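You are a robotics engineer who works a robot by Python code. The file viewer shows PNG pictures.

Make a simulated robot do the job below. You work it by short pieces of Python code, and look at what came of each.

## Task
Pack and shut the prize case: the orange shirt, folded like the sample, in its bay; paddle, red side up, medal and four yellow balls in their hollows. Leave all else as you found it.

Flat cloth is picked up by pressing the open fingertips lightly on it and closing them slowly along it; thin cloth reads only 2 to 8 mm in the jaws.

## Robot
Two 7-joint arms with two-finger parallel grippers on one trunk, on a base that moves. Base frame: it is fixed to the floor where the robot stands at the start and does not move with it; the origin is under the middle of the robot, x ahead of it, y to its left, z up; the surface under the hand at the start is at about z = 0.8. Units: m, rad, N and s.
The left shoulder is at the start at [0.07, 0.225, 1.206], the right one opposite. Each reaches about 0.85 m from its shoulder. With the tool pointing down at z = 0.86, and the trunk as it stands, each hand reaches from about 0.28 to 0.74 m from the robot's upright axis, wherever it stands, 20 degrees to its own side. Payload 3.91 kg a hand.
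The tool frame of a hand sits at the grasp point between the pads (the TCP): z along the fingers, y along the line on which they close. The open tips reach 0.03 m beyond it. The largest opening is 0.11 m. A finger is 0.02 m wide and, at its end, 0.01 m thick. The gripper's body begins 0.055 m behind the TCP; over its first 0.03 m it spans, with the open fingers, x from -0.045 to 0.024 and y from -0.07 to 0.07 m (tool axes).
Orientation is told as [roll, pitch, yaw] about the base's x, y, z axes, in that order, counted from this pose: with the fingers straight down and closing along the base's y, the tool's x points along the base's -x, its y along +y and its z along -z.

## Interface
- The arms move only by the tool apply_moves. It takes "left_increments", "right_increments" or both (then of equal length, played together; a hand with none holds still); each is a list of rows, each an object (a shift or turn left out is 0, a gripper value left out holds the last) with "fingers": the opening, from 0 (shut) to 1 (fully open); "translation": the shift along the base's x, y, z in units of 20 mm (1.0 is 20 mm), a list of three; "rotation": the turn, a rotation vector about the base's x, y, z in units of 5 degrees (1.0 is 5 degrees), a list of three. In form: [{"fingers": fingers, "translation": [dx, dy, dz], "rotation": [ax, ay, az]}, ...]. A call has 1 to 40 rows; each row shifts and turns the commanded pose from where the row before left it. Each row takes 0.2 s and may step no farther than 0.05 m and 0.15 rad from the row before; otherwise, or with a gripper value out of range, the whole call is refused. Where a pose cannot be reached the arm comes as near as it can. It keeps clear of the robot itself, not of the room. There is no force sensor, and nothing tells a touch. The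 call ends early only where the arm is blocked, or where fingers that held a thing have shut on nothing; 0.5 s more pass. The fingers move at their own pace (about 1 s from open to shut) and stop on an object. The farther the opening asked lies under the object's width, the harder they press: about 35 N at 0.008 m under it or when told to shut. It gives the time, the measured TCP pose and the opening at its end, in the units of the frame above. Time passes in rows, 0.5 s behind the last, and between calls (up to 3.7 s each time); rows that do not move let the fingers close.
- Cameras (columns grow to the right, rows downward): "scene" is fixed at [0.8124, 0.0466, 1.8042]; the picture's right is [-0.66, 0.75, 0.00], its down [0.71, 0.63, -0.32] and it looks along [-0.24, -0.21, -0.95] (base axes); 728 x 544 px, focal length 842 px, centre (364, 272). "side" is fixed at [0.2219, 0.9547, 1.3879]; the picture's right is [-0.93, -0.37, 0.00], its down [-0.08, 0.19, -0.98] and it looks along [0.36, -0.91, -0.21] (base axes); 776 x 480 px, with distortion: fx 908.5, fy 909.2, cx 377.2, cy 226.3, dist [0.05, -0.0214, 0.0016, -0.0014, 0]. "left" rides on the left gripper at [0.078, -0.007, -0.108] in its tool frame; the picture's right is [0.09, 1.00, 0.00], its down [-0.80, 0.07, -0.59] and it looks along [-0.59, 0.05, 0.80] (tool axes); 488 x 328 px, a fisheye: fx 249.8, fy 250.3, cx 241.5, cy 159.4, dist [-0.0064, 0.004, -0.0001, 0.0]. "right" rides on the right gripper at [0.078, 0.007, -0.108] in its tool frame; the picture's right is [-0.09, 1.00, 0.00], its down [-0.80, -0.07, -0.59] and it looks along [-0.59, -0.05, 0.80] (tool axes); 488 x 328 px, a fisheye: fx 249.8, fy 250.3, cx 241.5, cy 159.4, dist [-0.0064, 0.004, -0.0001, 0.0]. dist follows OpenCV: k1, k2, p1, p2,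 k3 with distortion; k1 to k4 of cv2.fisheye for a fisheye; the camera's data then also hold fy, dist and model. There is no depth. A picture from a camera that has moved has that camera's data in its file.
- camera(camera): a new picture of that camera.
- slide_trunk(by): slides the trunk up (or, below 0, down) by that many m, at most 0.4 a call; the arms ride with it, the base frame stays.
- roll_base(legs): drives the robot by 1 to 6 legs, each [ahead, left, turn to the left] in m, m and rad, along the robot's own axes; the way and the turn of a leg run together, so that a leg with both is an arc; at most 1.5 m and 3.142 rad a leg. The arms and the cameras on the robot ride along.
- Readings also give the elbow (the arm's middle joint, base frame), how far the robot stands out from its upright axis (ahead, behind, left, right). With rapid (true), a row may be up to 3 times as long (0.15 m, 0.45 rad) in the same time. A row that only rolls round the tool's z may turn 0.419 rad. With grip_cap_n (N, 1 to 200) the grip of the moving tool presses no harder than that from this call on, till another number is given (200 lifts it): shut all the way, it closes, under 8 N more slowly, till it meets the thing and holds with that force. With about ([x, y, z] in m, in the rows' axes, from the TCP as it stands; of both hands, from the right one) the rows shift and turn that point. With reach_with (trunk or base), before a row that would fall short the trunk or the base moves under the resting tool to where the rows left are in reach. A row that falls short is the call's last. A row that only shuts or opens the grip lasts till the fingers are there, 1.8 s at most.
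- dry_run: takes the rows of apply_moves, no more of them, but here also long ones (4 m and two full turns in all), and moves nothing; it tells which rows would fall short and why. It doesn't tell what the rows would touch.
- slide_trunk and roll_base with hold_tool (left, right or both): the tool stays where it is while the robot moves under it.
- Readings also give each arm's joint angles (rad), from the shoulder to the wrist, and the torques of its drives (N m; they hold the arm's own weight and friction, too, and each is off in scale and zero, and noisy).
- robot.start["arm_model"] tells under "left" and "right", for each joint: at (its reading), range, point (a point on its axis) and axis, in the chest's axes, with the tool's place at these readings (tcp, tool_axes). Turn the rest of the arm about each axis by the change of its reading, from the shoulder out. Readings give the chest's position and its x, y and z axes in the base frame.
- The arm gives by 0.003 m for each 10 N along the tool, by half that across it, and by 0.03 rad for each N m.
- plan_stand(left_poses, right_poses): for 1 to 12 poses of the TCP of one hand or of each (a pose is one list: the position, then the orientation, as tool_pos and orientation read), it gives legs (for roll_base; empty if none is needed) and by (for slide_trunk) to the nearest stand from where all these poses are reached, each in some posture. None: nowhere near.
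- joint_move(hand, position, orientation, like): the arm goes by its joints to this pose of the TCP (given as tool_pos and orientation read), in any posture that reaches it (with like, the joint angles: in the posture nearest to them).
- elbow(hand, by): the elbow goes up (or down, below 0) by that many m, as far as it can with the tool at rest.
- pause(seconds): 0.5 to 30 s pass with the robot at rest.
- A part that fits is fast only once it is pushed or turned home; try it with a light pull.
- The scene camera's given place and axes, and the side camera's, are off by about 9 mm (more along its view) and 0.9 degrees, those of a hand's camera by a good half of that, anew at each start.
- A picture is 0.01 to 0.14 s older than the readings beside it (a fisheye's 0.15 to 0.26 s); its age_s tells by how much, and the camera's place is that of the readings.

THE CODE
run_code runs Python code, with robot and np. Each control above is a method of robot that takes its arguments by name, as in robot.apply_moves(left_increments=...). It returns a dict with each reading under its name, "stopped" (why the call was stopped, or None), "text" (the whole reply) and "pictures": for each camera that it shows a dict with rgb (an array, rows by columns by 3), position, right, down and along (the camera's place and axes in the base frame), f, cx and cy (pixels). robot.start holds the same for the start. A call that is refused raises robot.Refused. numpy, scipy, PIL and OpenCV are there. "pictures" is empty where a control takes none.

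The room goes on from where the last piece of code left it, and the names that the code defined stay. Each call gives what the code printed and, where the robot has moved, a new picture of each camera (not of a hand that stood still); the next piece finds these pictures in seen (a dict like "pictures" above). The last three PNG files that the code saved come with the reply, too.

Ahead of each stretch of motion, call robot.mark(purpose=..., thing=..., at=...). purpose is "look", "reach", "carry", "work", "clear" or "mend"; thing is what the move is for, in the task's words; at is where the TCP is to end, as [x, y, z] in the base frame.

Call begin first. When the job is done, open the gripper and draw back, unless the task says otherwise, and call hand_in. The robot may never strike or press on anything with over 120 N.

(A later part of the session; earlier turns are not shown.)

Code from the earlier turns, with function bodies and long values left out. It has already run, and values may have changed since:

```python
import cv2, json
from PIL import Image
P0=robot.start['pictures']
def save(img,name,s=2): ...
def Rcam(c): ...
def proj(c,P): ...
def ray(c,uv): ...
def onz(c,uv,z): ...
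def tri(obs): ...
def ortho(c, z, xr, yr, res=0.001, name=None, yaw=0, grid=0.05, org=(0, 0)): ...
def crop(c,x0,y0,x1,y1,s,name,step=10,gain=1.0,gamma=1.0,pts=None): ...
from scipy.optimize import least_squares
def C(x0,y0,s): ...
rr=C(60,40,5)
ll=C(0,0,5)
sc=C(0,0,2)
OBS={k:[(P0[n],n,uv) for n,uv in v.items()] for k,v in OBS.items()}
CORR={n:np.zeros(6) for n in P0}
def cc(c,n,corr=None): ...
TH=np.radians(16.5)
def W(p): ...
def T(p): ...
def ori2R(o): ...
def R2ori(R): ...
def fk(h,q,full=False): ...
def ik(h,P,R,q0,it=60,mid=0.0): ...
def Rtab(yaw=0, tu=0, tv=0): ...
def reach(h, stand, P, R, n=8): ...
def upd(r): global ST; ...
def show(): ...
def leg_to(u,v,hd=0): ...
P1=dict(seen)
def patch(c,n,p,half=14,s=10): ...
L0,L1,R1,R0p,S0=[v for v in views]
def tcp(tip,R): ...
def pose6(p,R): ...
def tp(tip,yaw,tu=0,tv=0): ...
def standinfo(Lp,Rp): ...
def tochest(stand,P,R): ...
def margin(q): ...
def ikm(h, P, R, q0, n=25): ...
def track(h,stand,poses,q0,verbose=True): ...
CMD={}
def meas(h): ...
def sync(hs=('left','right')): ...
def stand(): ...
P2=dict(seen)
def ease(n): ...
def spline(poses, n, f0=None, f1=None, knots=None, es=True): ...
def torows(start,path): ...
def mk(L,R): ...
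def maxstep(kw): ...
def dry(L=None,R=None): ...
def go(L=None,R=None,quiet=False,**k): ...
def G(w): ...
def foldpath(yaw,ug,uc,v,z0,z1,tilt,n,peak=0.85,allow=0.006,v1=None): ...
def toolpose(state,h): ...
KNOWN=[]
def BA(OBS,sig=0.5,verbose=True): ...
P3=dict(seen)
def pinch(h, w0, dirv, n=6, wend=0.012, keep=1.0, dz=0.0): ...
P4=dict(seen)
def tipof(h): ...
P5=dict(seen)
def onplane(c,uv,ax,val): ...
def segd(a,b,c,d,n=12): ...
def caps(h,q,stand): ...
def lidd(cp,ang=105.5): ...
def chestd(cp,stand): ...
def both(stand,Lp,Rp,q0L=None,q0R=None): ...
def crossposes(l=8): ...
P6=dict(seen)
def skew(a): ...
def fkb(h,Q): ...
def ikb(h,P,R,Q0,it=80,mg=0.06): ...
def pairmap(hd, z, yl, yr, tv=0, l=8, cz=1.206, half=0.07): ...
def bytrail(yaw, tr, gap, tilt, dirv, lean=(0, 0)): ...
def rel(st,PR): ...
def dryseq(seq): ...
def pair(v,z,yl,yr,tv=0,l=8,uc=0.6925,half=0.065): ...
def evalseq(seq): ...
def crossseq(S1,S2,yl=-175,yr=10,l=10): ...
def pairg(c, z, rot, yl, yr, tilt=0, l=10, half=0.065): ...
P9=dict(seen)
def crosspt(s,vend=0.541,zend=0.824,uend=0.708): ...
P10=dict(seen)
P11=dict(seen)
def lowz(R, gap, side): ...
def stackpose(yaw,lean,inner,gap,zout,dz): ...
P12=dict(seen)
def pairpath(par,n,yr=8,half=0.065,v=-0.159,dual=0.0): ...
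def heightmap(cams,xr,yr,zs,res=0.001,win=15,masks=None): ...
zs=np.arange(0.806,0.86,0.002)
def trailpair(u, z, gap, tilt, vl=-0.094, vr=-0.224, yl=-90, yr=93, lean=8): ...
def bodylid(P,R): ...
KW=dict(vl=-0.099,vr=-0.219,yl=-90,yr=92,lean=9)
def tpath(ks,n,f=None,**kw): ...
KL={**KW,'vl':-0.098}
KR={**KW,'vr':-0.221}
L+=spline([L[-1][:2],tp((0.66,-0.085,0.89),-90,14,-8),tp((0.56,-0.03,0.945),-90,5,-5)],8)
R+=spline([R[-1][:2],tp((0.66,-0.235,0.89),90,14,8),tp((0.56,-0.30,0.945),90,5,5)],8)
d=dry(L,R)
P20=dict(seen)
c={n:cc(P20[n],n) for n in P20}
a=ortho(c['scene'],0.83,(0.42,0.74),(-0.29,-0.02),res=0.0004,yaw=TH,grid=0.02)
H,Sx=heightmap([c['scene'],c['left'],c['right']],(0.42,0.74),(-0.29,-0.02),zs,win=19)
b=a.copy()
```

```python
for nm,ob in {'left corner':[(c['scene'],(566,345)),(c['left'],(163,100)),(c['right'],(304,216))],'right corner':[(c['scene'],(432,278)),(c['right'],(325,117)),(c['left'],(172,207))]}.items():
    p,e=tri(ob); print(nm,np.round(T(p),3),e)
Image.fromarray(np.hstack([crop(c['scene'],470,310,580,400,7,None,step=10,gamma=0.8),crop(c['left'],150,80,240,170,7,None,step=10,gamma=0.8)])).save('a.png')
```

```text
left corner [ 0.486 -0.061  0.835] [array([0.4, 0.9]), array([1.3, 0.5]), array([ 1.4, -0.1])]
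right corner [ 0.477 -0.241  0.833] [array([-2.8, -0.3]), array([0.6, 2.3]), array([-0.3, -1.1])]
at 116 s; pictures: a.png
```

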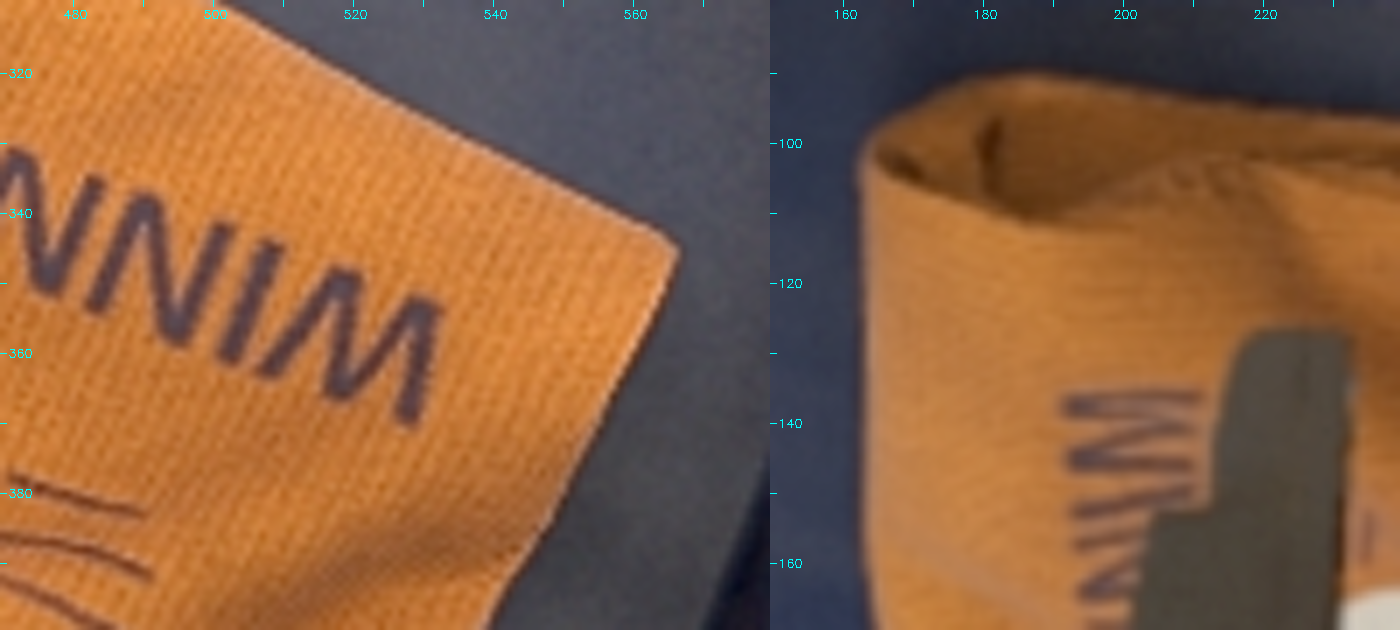

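```python
robot.mark(purpose='work',thing='orange shirt: pat the fold flat',at=W([0.508,-0.155,0.85]).tolist())
L=spline([CMD['left'],tp((0.52,-0.07,0.885),-90,0,-5),tp((0.509,-0.079,0.818),-90,0,-4)],9)
R=spline([CMD['right'],tp((0.515,-0.24,0.885),90,0,5),tp((0.502,-0.226,0.819),90,0,4)],9)
L+=[(*L[-1][:2],None)]; R+=[(*R[-1][:2],None)]
L+=spline([L[-1][:2],tp((0.509,-0.079,0.86),-90,0,-4),tp((0.50,-0.02,0.945),-90,0,-4)],8)
R+=spline([R[-1][:2],tp((0.502,-0.226,0.86),90,0,4),tp((0.51,-0.31,0.945),80,0,4)],8)
d=dry(L,R)
if 'every row' in d['text']: r=go(L,R)
```

```text
every row is in reach
left at [ 0.5002 -0.0172  0.9753] err mm [0.2 0.7 0.4] deg [-0.  -0.1  0.2] gap 0.016 q [2.201, 0.799, -2.18, 2.175, -1.15, 0.288, 1.321] tq [12.72, -2.24, 5.98, -2.07, -0.24, 0.35, 0.05]
right at [ 0.5098 -0.3123  0.9753] err mm [-0.2 -0.2  0.4] deg [-0.   0.2 -0.1] gap 0.016 q [2.138, 0.641, -2.107, 2.096, -1.124, 0.312, 1.583] tq [13.9, -1.38, 6.95, -2.42, 0.06, 0.06, 0.04]
at 120 s; pictures: scene, right, left, side
```

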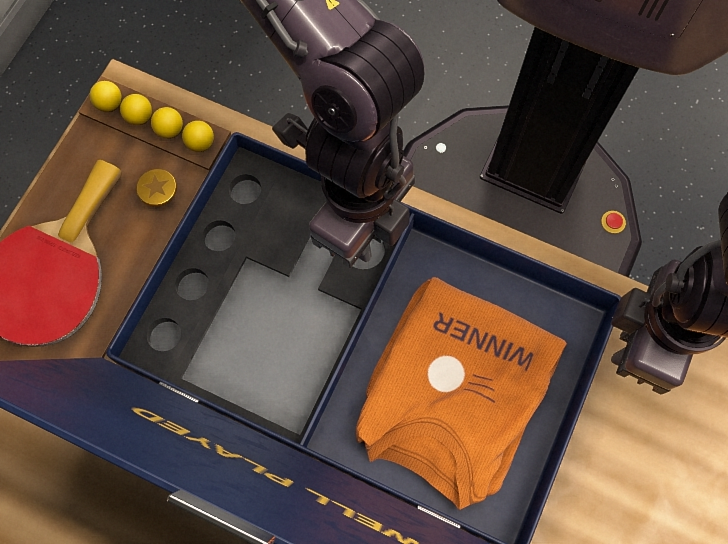

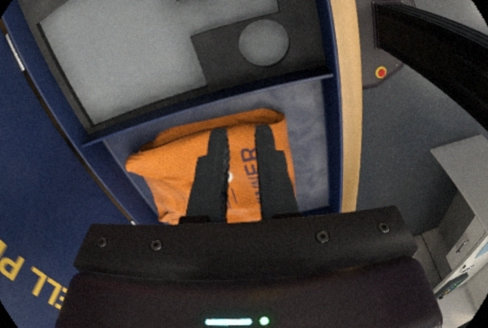

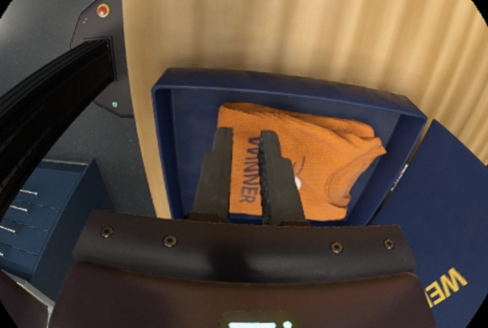

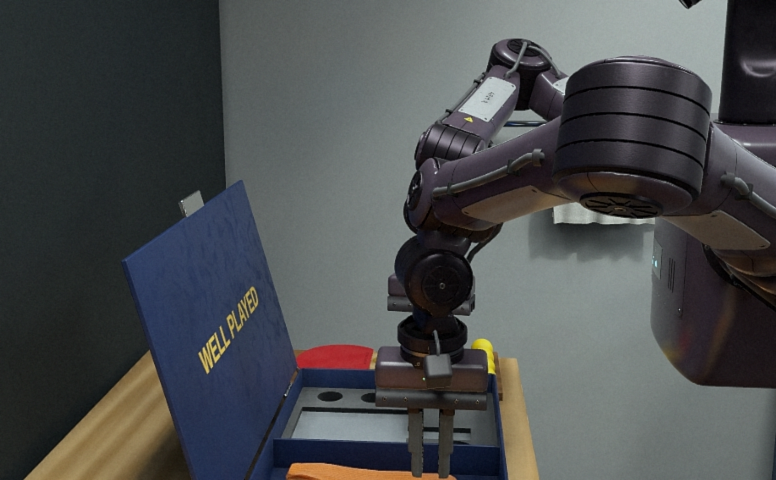

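```python
P21=dict(seen); c={n:cc(P21[n],n) for n in P21}
a=ortho(c['scene'],0.825,(0.42,0.74),(-0.29,-0.02),res=0.0004,yaw=TH,grid=0.02)
b=ortho(c['right'],0.8215,(0.42,0.74),(-0.47,-0.2),res=0.0004,yaw=TH,grid=0.02)
Image.fromarray(np.hstack([a,b])).save('a.png')
crop(P21['right'],20,0,340,150,5,'b.png',step=10,gamma=0.7)
Image.fromarray(np.hstack([crop(P21['left'],200,85,400,235,3.5,None,step=20,gamma=0.8),crop(P21['right'],110,90,310,240,3.5,None,step=20,gamma=0.7)])).save('c.png')
```

```text
at 120 s; pictures: a.png, b.png, c.png
```

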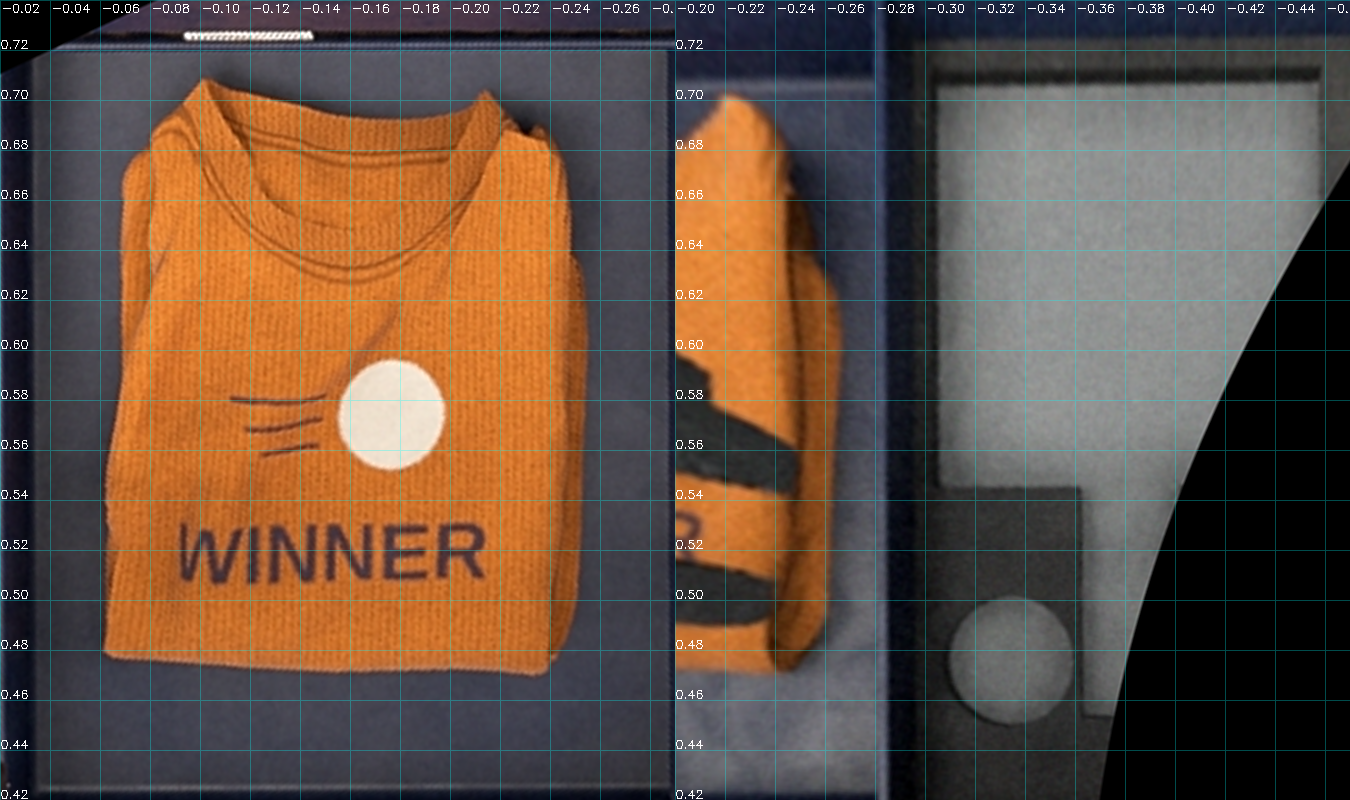

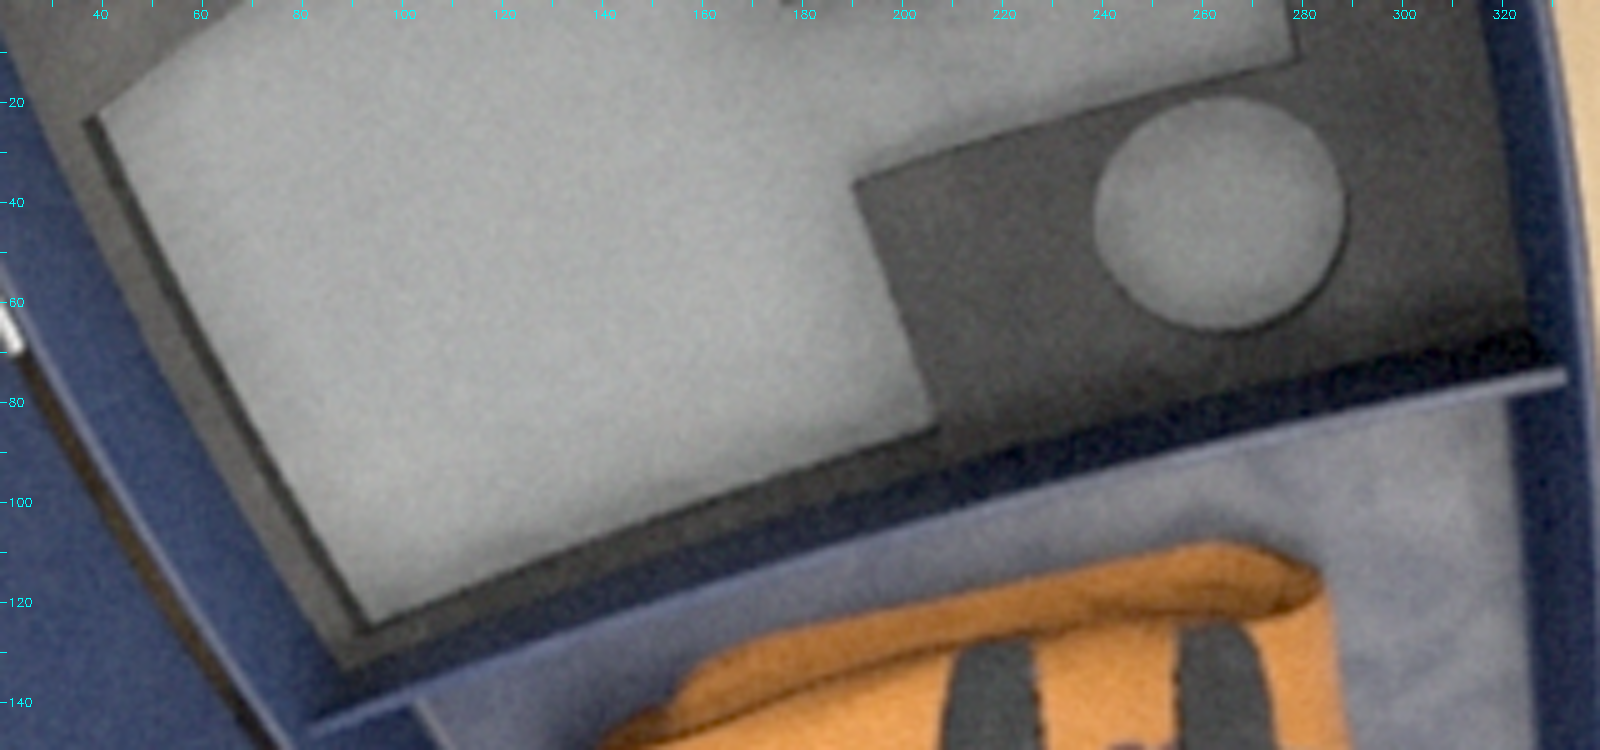

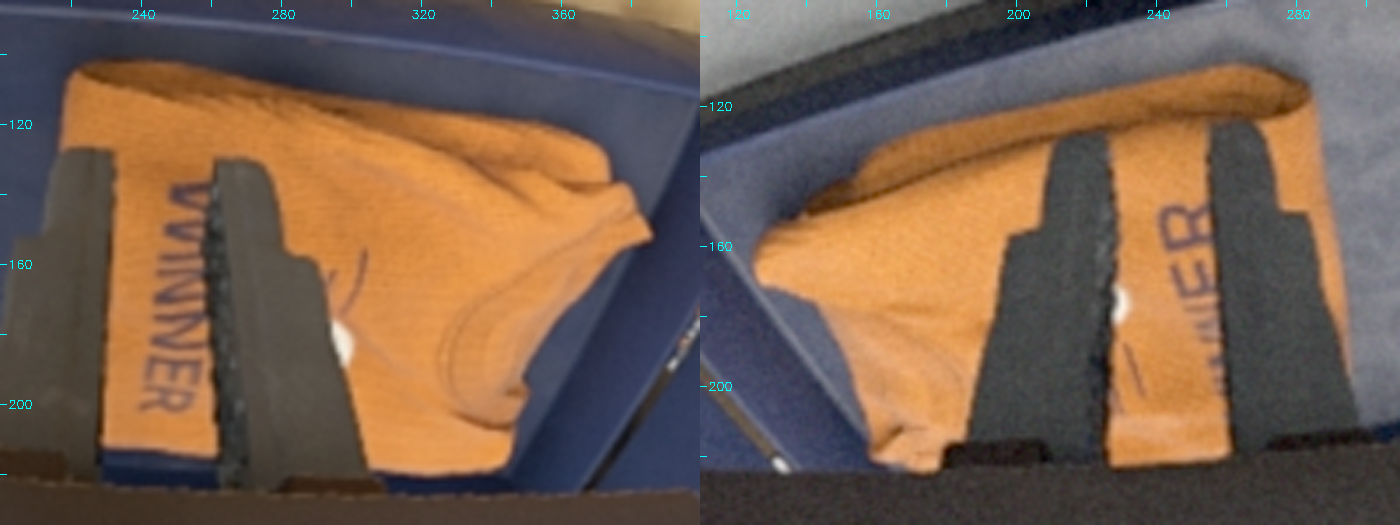

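```python
R21=(P21['right'],'right')
OBS['p6'].append((*R21,(35.9,23.9))); OBS['p5'].append((*R21,(189.9,36.7))); OBS['p4'].append((*R21,(280.1,12.1))); OBS['hm'].append((*R21,(263.9,42.3)))
OBS['p7']=[(*R21,(92.1,126.3)),(*S0,sc(599,870)),(P0['right'],'right',rr(1199,671))]
OBS['p8']=[(*R21,(207.9,86.1)),(*S0,sc(723,617)),(P0['right'],'right',rr(1103,372))]
OBS['p2'].append((*R21,(175.0,1.0)))
PT=BA(OBS,verbose=False)
for k,p in PT.items(): print(k,np.round(T(p),4),np.round(max(np.abs(proj(cc(c_,n),p)-uv).max() for c_,n,uv in OBS[k]),1))
# average of the still scene pictures, for less grain
SCN=dict(P0['scene']); SCN['rgb']=np.mean([p['scene']['rgb'].astype(float) for p in (P0,P1,P2,P3,P4,P5,P6,P9,P10,P11,P12)],0).astype(np.uint8)
ortho(cc(SCN,'scene'),0.815,(0.38,0.78),(-0.78,-0.27),res=0.00035,yaw=TH,grid=0.02,name='a.png');
```

```text
scene [ 0.002   0.003  -0.0005 -0.0085  0.0003 -0.0068]
right [-0.0014 -0.0061  0.0011  0.0047  0.0084  0.0027]
left [-0.0027 -0.0068  0.0017  0.0071 -0.002   0.0014]
side [ 0.0062 -0.008  -0.0024 -0.0052  0.0004  0.0046]
ball1 [ 0.4294 -0.5904  0.8269] 0.2
ball2 [ 0.4293 -0.6371  0.826 ] 0.0
ball3 [ 0.4297 -0.6826  0.8259] 0.3
ball4 [ 0.4297 -0.7294  0.8238] 0.4
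h1 [ 0.4669 -0.5022  0.819 ] 0.5
h2 [ 0.5367 -0.5017  0.8191] 0.3
h3 [ 0.6068 -0.502   0.8187] 0.5
h4 [ 0.6763 -0.5017  0.8187] 0.5
hm [ 0.4755 -0.3326  0.8162] 0.3
p1 [ 0.5474 -0.4582  0.8191] 0.6
p2 [ 0.5464 -0.4006  0.8193] 1.4
p3 [ 0.4542 -0.4     0.8193] 0.5
p4 [ 0.4532 -0.3613  0.8183] 0.4
p5 [ 0.5462 -0.3603  0.8187] 0.4
p6 [ 0.7142 -0.4571  0.8195] 0.5
tabc [ 0.3646 -0.767   0.7934] 0.5
hem1 [0.5259 0.0916 0.8028] 2.3
hem2 [0.8853 0.0937 0.8039] 0.9
cNL [ 0.4119 -0.0256  0.8509] 1.7
cNR [ 0.4153 -0.5405  0.8497] 1.1
cFR [ 0.7292 -0.5393  0.8507] 0.9
cFL [ 0.7232 -0.0243  0.8561] 0.2
hinge1 [ 0.7319 -0.4424  0.8558] 0.6
hinge2 [ 0.7302 -0.1214  0.8564] 0.2
T [ 0.5858 -0.2236  0.803 ] 0.8
lidL [ 0.816  -0.0215  1.1642] 0.5
lidR [ 0.8114 -0.5265  1.1645] 1.2
col1 [0.6465 0.59   0.8039] 0.3
col2 [0.7595 0.5896 0.8044] 0.4
slF [0.9831 0.4684 0.8067] 0.0
slF2 [0.9197 0.3695 0.8085] 0.4
slN [0.4214 0.4667 0.8024] 0.6
p7 [ 0.7136 -0.3016  0.8183] 0.3
p8 [ 0.5459 -0.3018  0.8195] 0.2
at 120 s; pictures: a.png
```

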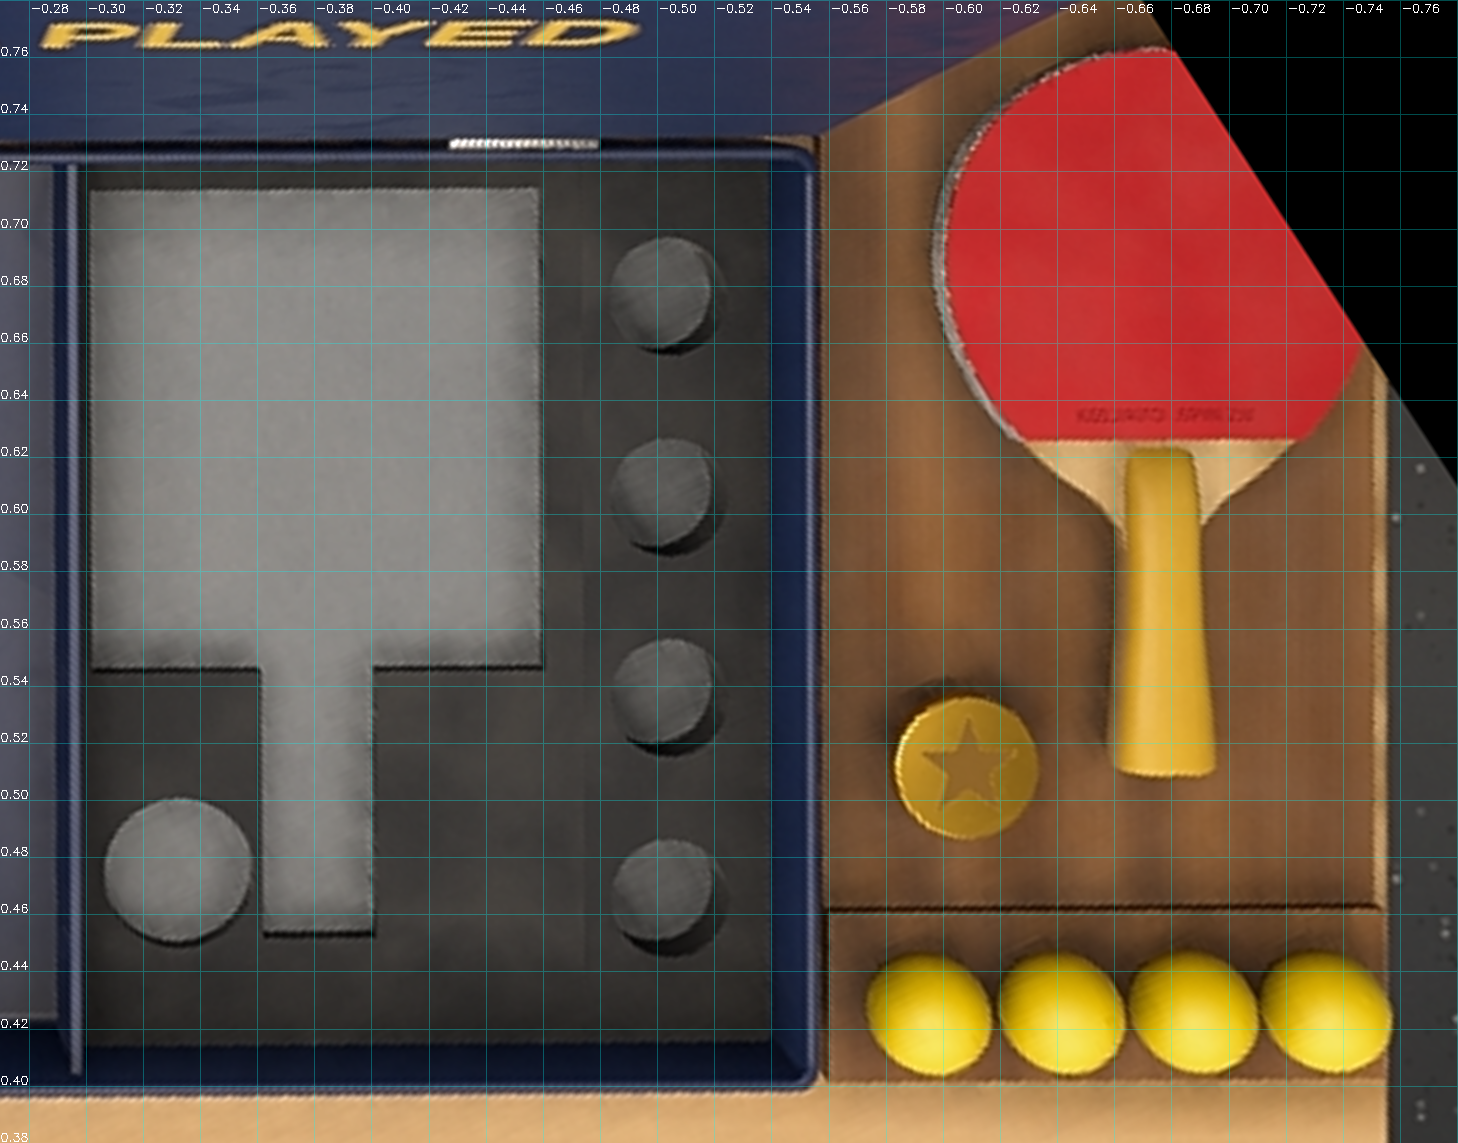

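```python
LEVEL=[['h1','h2','h3','h4','hm','p1','p2','p3','p4','p5','p6','p7','p8'],['cNL','cNR','cFR','cFL'],['ball1','ball2','ball3','ball4'],['hinge1','hinge2'],['lidL','lidR']]
ZFIX={'tabc':0.800,'hem1':0.803,'hem2':0.803,'col1':0.8035,'col2':0.8035}
from scipy.sparse import lil_matrix
def BA2(OBS,sig=0.45,verbose=True):
    names=list(CORR); keys=list(OBS); pics={}
    for k in keys:
        for c_,n,uv in OBS[k]:
            if n in('left','right'): pics.setdefault(id(c_),len(pics))
    o1=24; o2=o1+6*len(pics); ki={k:j for j,k in enumerate(keys)}
    x0=np.concatenate([CORR[n] for n in names]+[np.zeros(6*len(pics))]+[tri([(cc(c_,n),uv) for c_,n,uv in OBS[k]])[0] for k in keys])
    pri={'scene':(0.006,0.009),'side':(0.006,0.009),'left':(0.005,0.007),'right':(0.005,0.007)}
    groups={}
    for k in keys:
        for c_,n,uv in OBS[k]: groups.setdefault(id(c_),[c_,n,[],[]]); groups[id(c_)][2].append(ki[k]); groups[id(c_)][3].append(uv)
    def f(x,ret=False):
        co={n:x[6*i:6*i+6] for i,n in enumerate(names)}; X=x[o2:].reshape(-1,3); r=[]; res={}
        for i,(c_,n,js,uvs) in groups.items():
            e=co[n]+(x[o1+6*pics[i]:o1+6*pics[i]+6] if i in pics else 0)
            d=proj(cc(c_,n,{n:e}),X[js])-np.array(uvs); r.append(d.ravel()/sig)
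            for j,dd in zip(js,d): res.setdefault(keys[j],[]).append(np.abs(dd).max())
        for c_,n,uv,p in KNOWN: r.append((proj(cc(c_,n,co),p)-uv)/0.7)
        for n in names: r+= [co[n][:3]/pri[n][0],co[n][3:]/pri[n][1]]
        E=x[o1:o2].reshape(-1,6); r+=[E[:,:3].ravel()/0.0008,E[:,3:].ravel()/0.002]
        for g in LEVEL:
            z=X[[ki[k] for k in g if k in ki],2]; r.append((z-z.mean())/0.0005)
        r.append(np.array([(X[ki[k],2]-z)/0.001 for k,z in ZFIX.items()]))
        return res if ret else np.concatenate(r)
    s=least_squares(f,x0,loss='soft_l1',f_scale=2,x_scale=0.005,max_nfev=25)
    for i,n in enumerate(names): CORR[n]=s.x[6*i:6*i+6]; print(n,np.round(CORR[n],4))
    PT={k:s.x[o2+3*j:o2+3*j+3] for j,k in enumerate(keys)}; res=f(s.x,True)
    if verbose:
        for k in keys: print(k,np.round(T(PT[k]),4),round(max(res[k]),1))
        print('pics',np.round(s.x[o1:o2].reshape(-1,6)*1000,1))
    return PT
PT=BA2(OBS)
ortho(cc(SCN,'scene'),0.825,(0.38,0.78),(-0.78,-0.54),res=0.00035,yaw=TH,grid=0.02,name='a.png');
```

```text
scene [ 0.0014  0.0043  0.001  -0.0062  0.0012 -0.0061]
right [-0.0009 -0.0062  0.001   0.0035  0.0062  0.0022]
left [-0.0027 -0.0068  0.0016  0.0073 -0.0019  0.0009]
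side [ 0.0066 -0.0064 -0.0009 -0.0029 -0.0001  0.0013]
ball1 [ 0.429  -0.5895  0.8291] 0.3
ball2 [ 0.429  -0.6356  0.8291] 0.1
ball3 [ 0.4293 -0.6808  0.8291] 0.3
ball4 [ 0.4297 -0.7263  0.8288] 0.5
h1 [ 0.4665 -0.5014  0.8218] 0.5
h2 [ 0.5361 -0.501   0.8217] 0.3
h3 [ 0.6059 -0.501   0.8216] 0.5
h4 [ 0.6752 -0.5008  0.8215] 0.5
hm [ 0.4755 -0.3324  0.8213] 0.6
p1 [ 0.5467 -0.4576  0.8217] 0.6
p2 [ 0.5457 -0.3999  0.8218] 1.2
p3 [ 0.4538 -0.3997  0.8218] 0.6
p4 [ 0.4531 -0.3607  0.8216] 0.5
p5 [ 0.5455 -0.3598  0.8215] 0.5
p6 [ 0.7129 -0.4565  0.8216] 0.3
tabc [ 0.365  -0.7634  0.7991] 0.5
hem1 [0.5256 0.091  0.8029] 0.7
hem2 [0.8862 0.093  0.8032] 0.5
cNL [ 0.4118 -0.0265  0.853 ] 1.7
cNR [ 0.4152 -0.5391  0.8531] 1.2
cFR [ 0.7279 -0.5383  0.8531] 1.1
cFL [ 0.7252 -0.0245  0.8533] 0.6
hinge1 [ 0.7306 -0.4419  0.8582] 0.6
hinge2 [ 0.7292 -0.1221  0.8582] 0.3
T [ 0.5851 -0.2238  0.8052] 0.8
lidL [ 0.8153 -0.0211  1.1642] 0.5
lidR [ 0.8125 -0.5296  1.1645] 1.4
col1 [0.6459 0.59   0.8036] 0.2
col2 [0.7592 0.5899 0.8036] 0.3
slF [0.9832 0.4684 0.8059] 0.1
slF2 [0.9198 0.3694 0.8078] 0.3
slN [0.4216 0.4664 0.8018] 0.3
p7 [ 0.7122 -0.3016  0.8213] 0.5
p8 [ 0.5453 -0.3017  0.8217] 0.2
pics [[ 0.5  0.2 -0.3 -0.1  0.5 -0.8]
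 [-0.6  0.3 -0.6 -0.3 -0.5 -0.3]
 [ 0.6  0.5  0.1 -1.4 -0.   0.8]
 [ 0.1 -0.2 -0.2  0.6 -0.  -0.2]
 [ 0.4 -0.2 -0.3  0.7  1.6 -0.5]
 [-1.2 -1.   0.5  1.3 -1.1  1. ]
 [ 0.1 -0.5 -0.1  0.5  0.2 -0. ]
 [ 0.4  0.   0.1 -0.1  0.4  0.1]]
at 120 s; pictures: a.png
```

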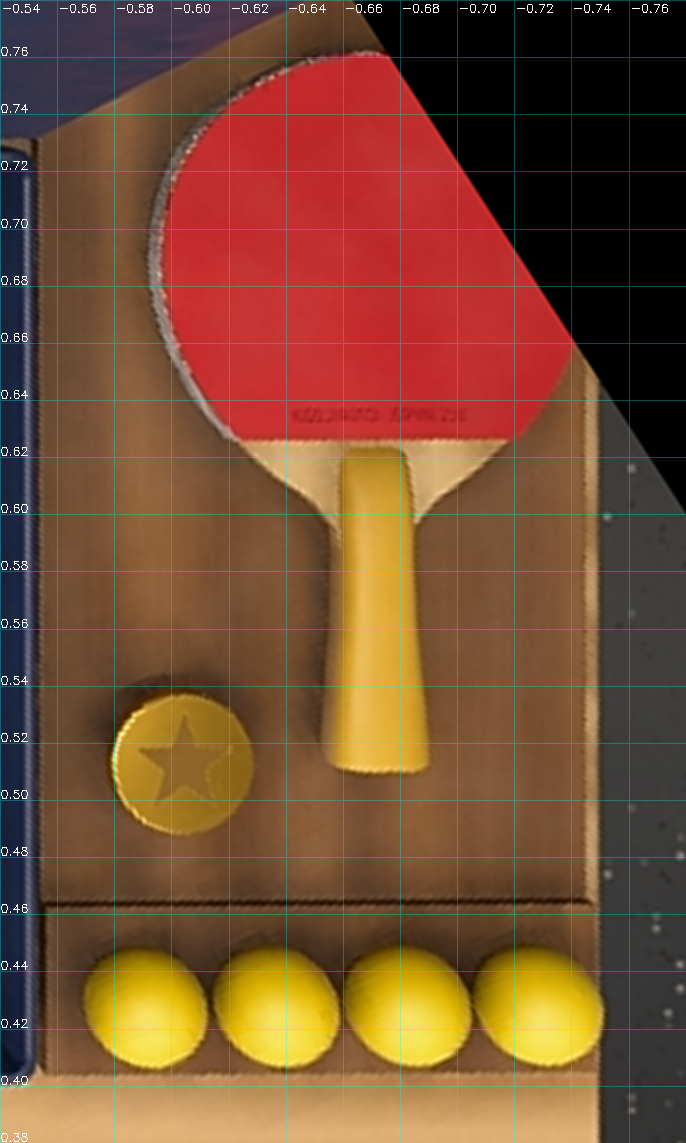

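```python
robot.mark(purpose='reach',thing='paddle',at=W([0.582,-0.672,0.842]).tolist())
R=spline([CMD['right'],tp((0.55,-0.52,0.945),35,0,2),tp((0.578,-0.655,0.91),5),tp((0.582,-0.672,0.875),0)],15,f1=G(0.055))
print(maxstep(mk(None,R)))
test=R+[(*tp((0.582,-0.672,0.812),0),None),(*tp((0.53,-0.672,0.885),0),None),(*tp((0.527,-0.38,0.885),0),None),(*tp((0.527,-0.38,0.822),0),None)]
d=dry(None,test)
if 'every row' in d['text']: r=go(None,R)
```

```text
{'right_increments': (np.float64(0.033), np.float64(0.119), 15)}
every row is in reach
right at [ 0.5825 -0.6716  0.9055] err mm [0.5 0.4 0.5] deg [0.2 0.2 0.1] gap 0.0549 q [1.974, 1.136, -2.279, 1.393, -1.264, 0.225, 1.794] tq [13.33, -5.3, 7.56, -2.19, -0.04, 0.0, 0.09]
at 124 s; pictures: scene, right, side
```

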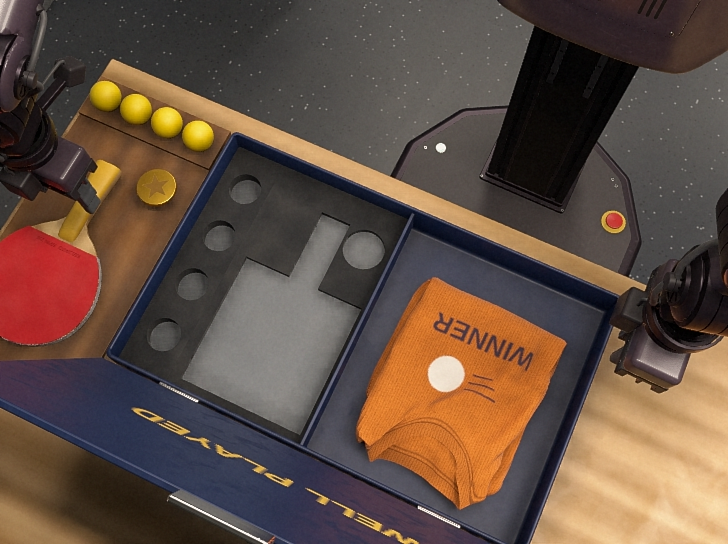

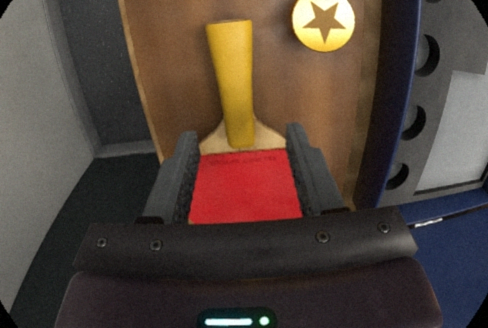

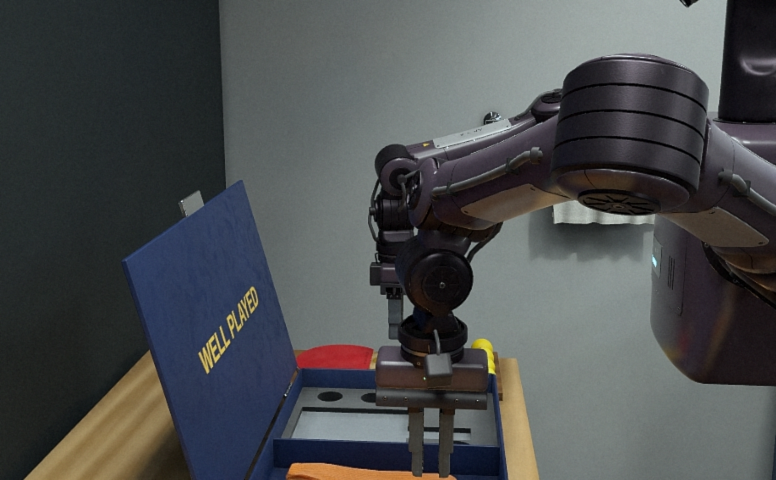

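```python
P22=dict(seen)
Image.fromarray(np.hstack([crop(P22['right'],185,0,305,170,6,None,step=10),crop(P22['right'],280,0,370,170,6,None,step=10)])).save('a.png')
crop(SCN,20,150,190,265,8,'b.png',step=10)
crop(P0['side'],285,335,445,380,9,'c.png',step=10);
```

```text
at 124 s; pictures: a.png, b.png, c.png
```

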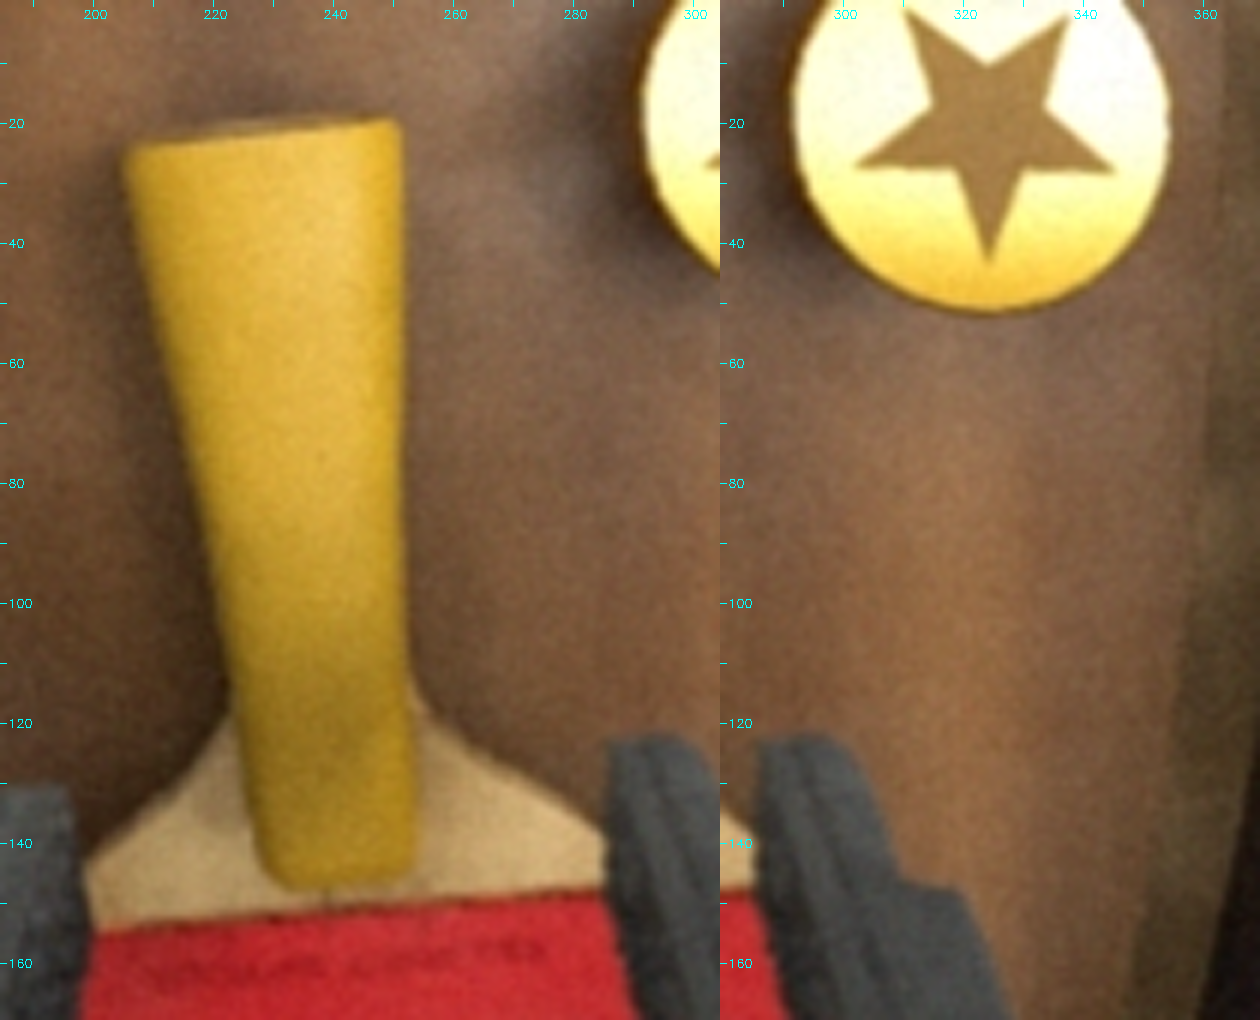

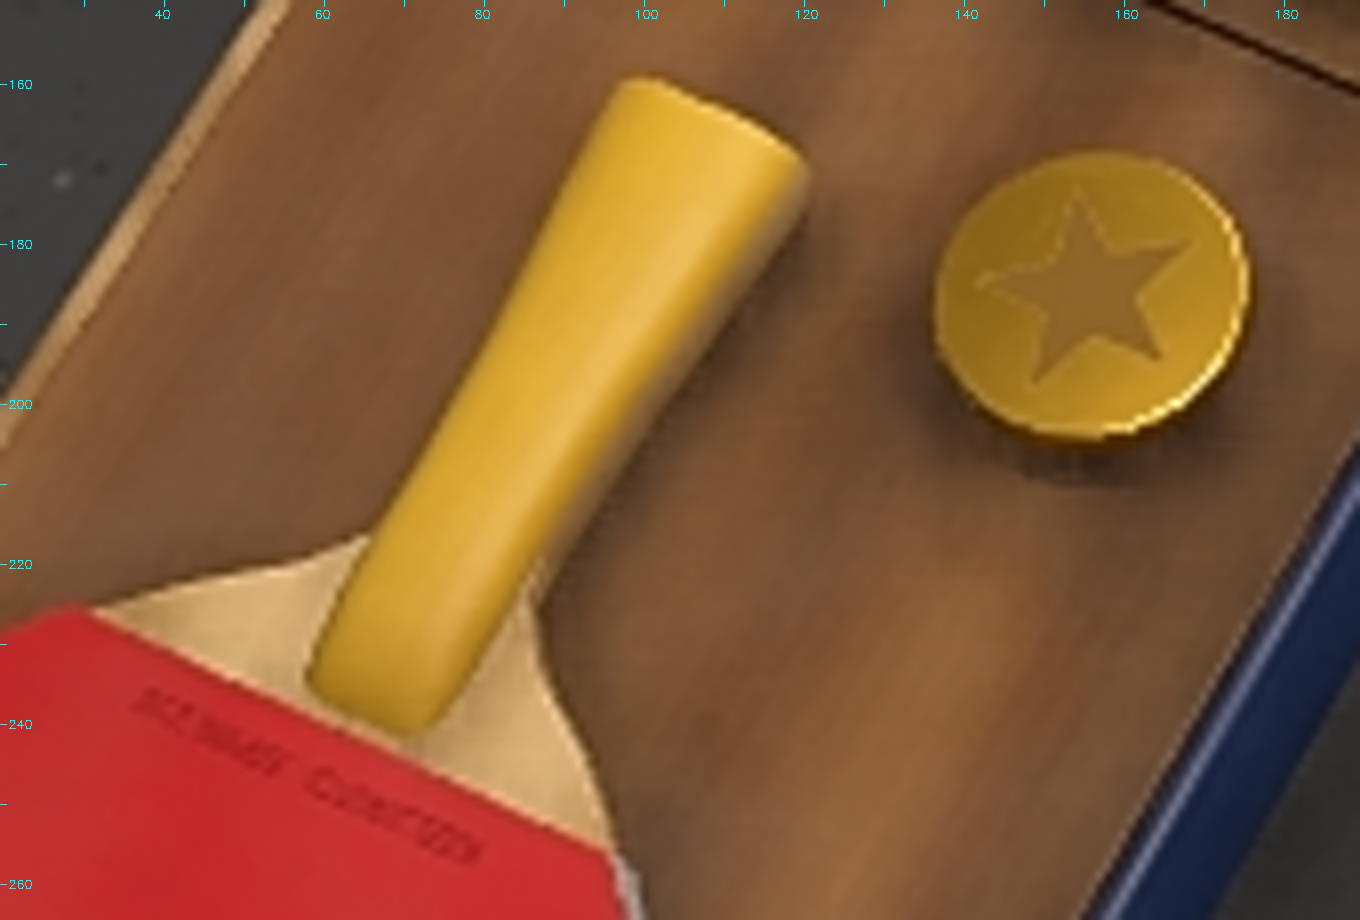

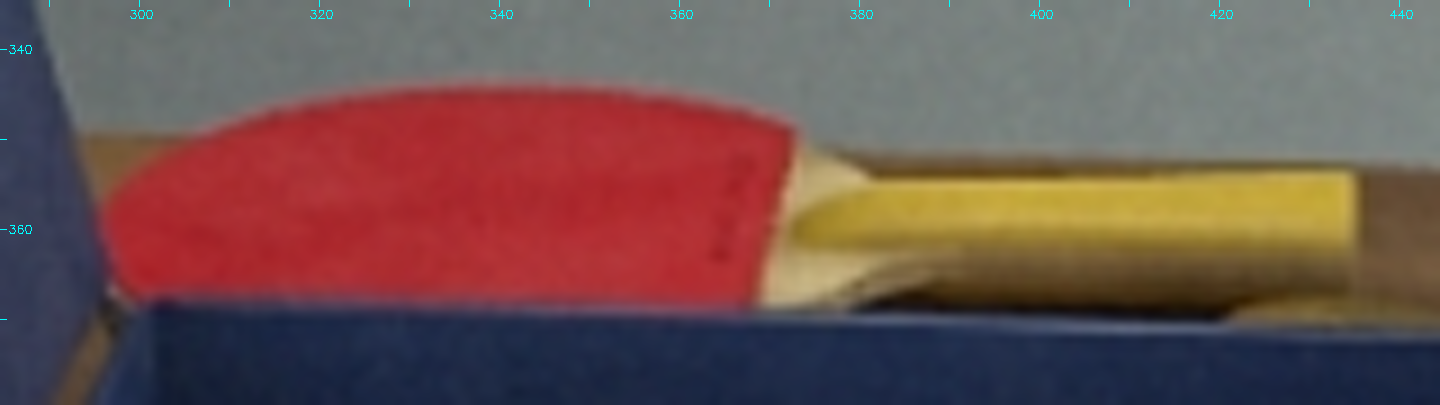

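```python
R22=(P22['right'],'right'); SS=(SCN,'scene'); s8=C(20,150,8); ra=C(185,0,6); rb=lambda x,y:C(280,0,6)(x-720,y); sd9=C(285,335,9)
OBS['st1']=[(*R22,rb(989,268)),(*SS,s8(1029,390))]
OBS['st2']=[(*R22,rb(851,166)),(*SS,s8(968,287))]
OBS['st3']=[(*R22,rb(1120,173)),(*SS,s8(1166,365))]
OBS['st4']=[(*R22,rb(901,8)),(*SS,s8(1077,183))]
OBS['st5']=[(*R22,rb(1070,9)),(*SS,s8(1197,238))]
LEVEL.append(['st1','st2','st3','st4','st5'])
OBS['hend']=[(*R22,ra(264,132)),(*SS,s8(724,104)),(P0['side'],'side',sd9(1355,190))]
OBS['htop']=[(*R22,ra(338,889)),(*SS,s8(358,718)),(P0['side'],'side',sd9(792,228))]
OBS['rubL']=[(*SS,s8(612,852)),(P0['left'],'left',ll(250,769)),(P0['right'],'right',rr(515,735))]
PT=BA2(OBS,verbose=False)
for k in ['st1','st2','st3','st4','st5','hend','htop','rubL','hm','p3','p4','p5','p2','p6','p7','h1','h4','ball1','ball4','tabc']: print(k,np.round(T(PT[k]),4),np.round(max(np.abs(proj(cc(c_,n),PT[k])-uv).max() for c_,n,uv in OBS[k]),1))
print('medal',np.mean([T(PT['st%d'%i]) for i in range(1,6)],0))
a=ortho(cc(*R22),0.818,(0.48,0.68),(-0.74,-0.56),res=0.00025,yaw=TH,grid=0.01)
b=ortho(cc(*SS),0.818,(0.48,0.68),(-0.74,-0.56),res=0.00025,yaw=TH,grid=0.01)
Image.fromarray(np.hstack([a,b])).save('a.png')
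cs=cc(P0['side'],'side')
for uv in (sd9(1300,171),sd9(1300,305),sd9(950,180),sd9(950,290)): print(onplane(cs,uv,1,-0.672))
```

```text
scene [ 0.0027  0.0048 -0.0009 -0.006  -0.0009 -0.0076]
right [-0.0009 -0.0063  0.0007  0.0034  0.006   0.0014]
left [-0.0026 -0.0068  0.0015  0.007  -0.0021  0.0002]
side [ 0.0066 -0.006  -0.0022 -0.0023 -0.0007  0.0012]
st1 [ 0.533  -0.6045  0.8277] 0.8
st2 [ 0.5205 -0.6221  0.8275] 0.8
st3 [ 0.52   -0.5872  0.8277] 0.7
st4 [ 0.5    -0.6154  0.8278] 1.3
st5 [ 0.4993 -0.594   0.8276] 0.9
hend [ 0.5129 -0.6729  0.8312] 1.3
htop [ 0.6243 -0.6742  0.8201] 0.9
rubL [ 0.6266 -0.6262  0.8227] 1.0
hm [ 0.4761 -0.3332  0.821 ] 1.1
p3 [ 0.4544 -0.4007  0.8215] 0.6
p4 [ 0.4537 -0.3615  0.8213] 0.7
p5 [ 0.5462 -0.3605  0.8212] 0.5
p2 [ 0.5465 -0.4007  0.8215] 1.1
p6 [ 0.7141 -0.4572  0.8214] 0.6
p7 [ 0.7132 -0.3019  0.8211] 0.6
h1 [ 0.4673 -0.5027  0.8215] 0.8
h4 [ 0.6764 -0.5017  0.8213] 1.0
ball1 [ 0.4298 -0.5912  0.8286] 0.5
ball4 [ 0.4307 -0.7285  0.8283] 0.5
tabc [ 0.3659 -0.7657  0.7987] 0.6
medal [ 0.5145707  -0.60466721  0.82766729]
[ 0.524 -0.672  0.835]
[ 0.524 -0.672  0.808]
[ 0.593 -0.672  0.831]
[ 0.593 -0.672  0.809]
at 124 s; pictures: a.png
```

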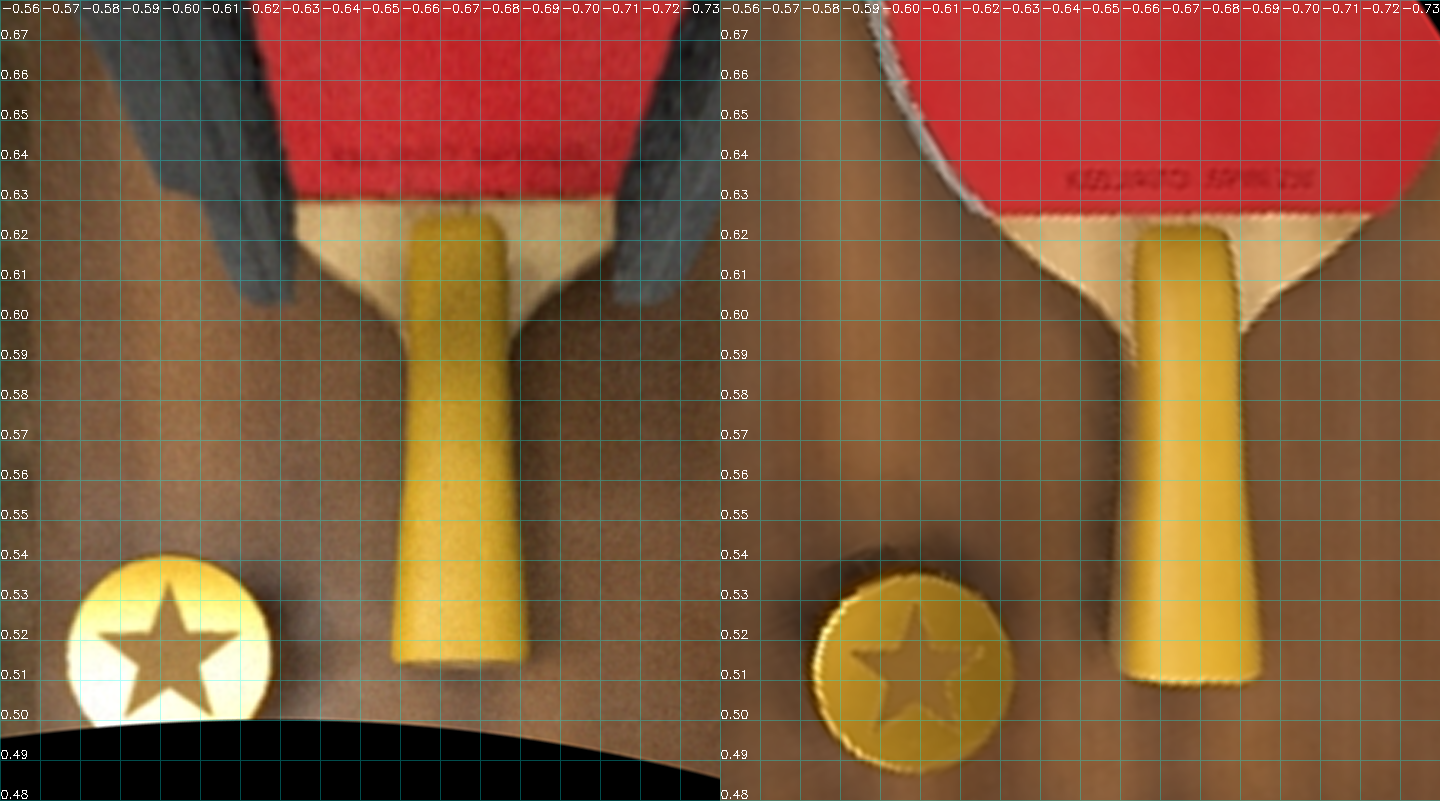

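```python
print([onplane(cs,(428,368.2),1,v) for v in (-0.625,-0.629)])
sync(['right'])
R=spline([CMD['right'],tp((0.583,-0.6745,0.845),0),tp((0.583,-0.6745,0.8152),0)],7,f1=G(0.046))
R+=[(*R[-1][:2],0.0)]
r=go(None,R)
GP=meas('right'); PG={n:robot.camera(camera=n)['pictures'][n] for n in ['right']}
```

```text
[array([ 0.524, -0.625,  0.826]), array([ 0.524, -0.629,  0.825])]
right at [ 0.5824 -0.6744  0.8446] err mm [-0.6  0.1 -0.6] deg [ 0.   0.1 -0.3] gap 0.0255 q [1.738, 1.124, -2.162, 1.323, -1.157, 0.173, 1.785] tq [13.52, -2.18, 6.89, -1.29, -0.21, 0.12, 0.05]
at 127 s; pictures: scene, right, side
```

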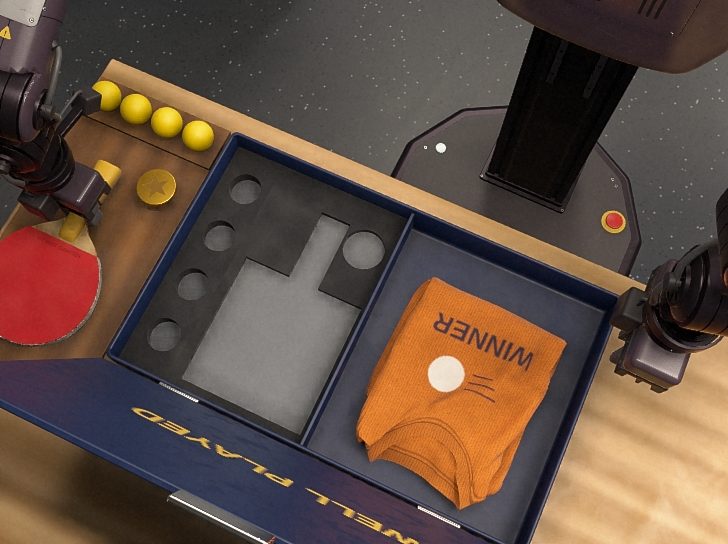

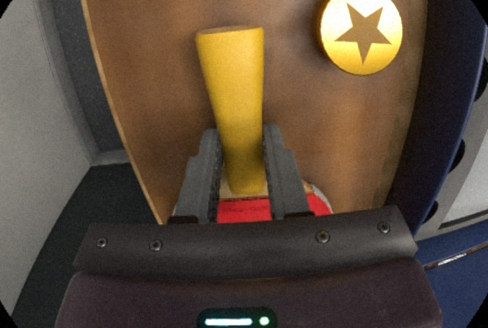

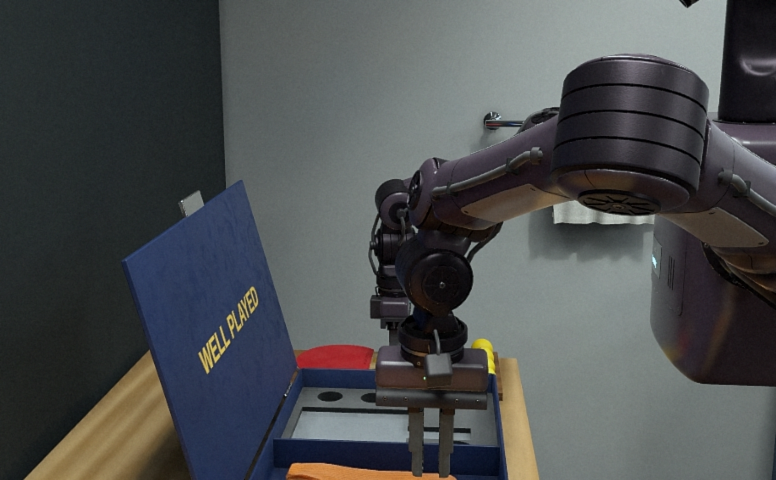

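```python
P23=dict(seen)
robot.mark(purpose='carry',thing='paddle',at=W([0.529,-0.3805,0.853]).tolist())
R=spline([CMD['right'],tp((0.580,-0.6745,0.845),0),tp((0.555,-0.67,0.885),0),tp((0.522,-0.645,0.897),0)],9)
r=go(None,R)
```

```text
right at [ 0.5213 -0.645   0.9272] err mm [-0.7 -0.   0.2] deg [-0.3 -0.3 -0.4] gap 0.0253 q [1.955, 1.388, -2.054, 1.714, -1.45, 0.044, 1.885] tq [10.33, -5.1, 8.7, -0.41, 0.22, 0.06, 0.04]
at 129 s; pictures: scene, right, side
```

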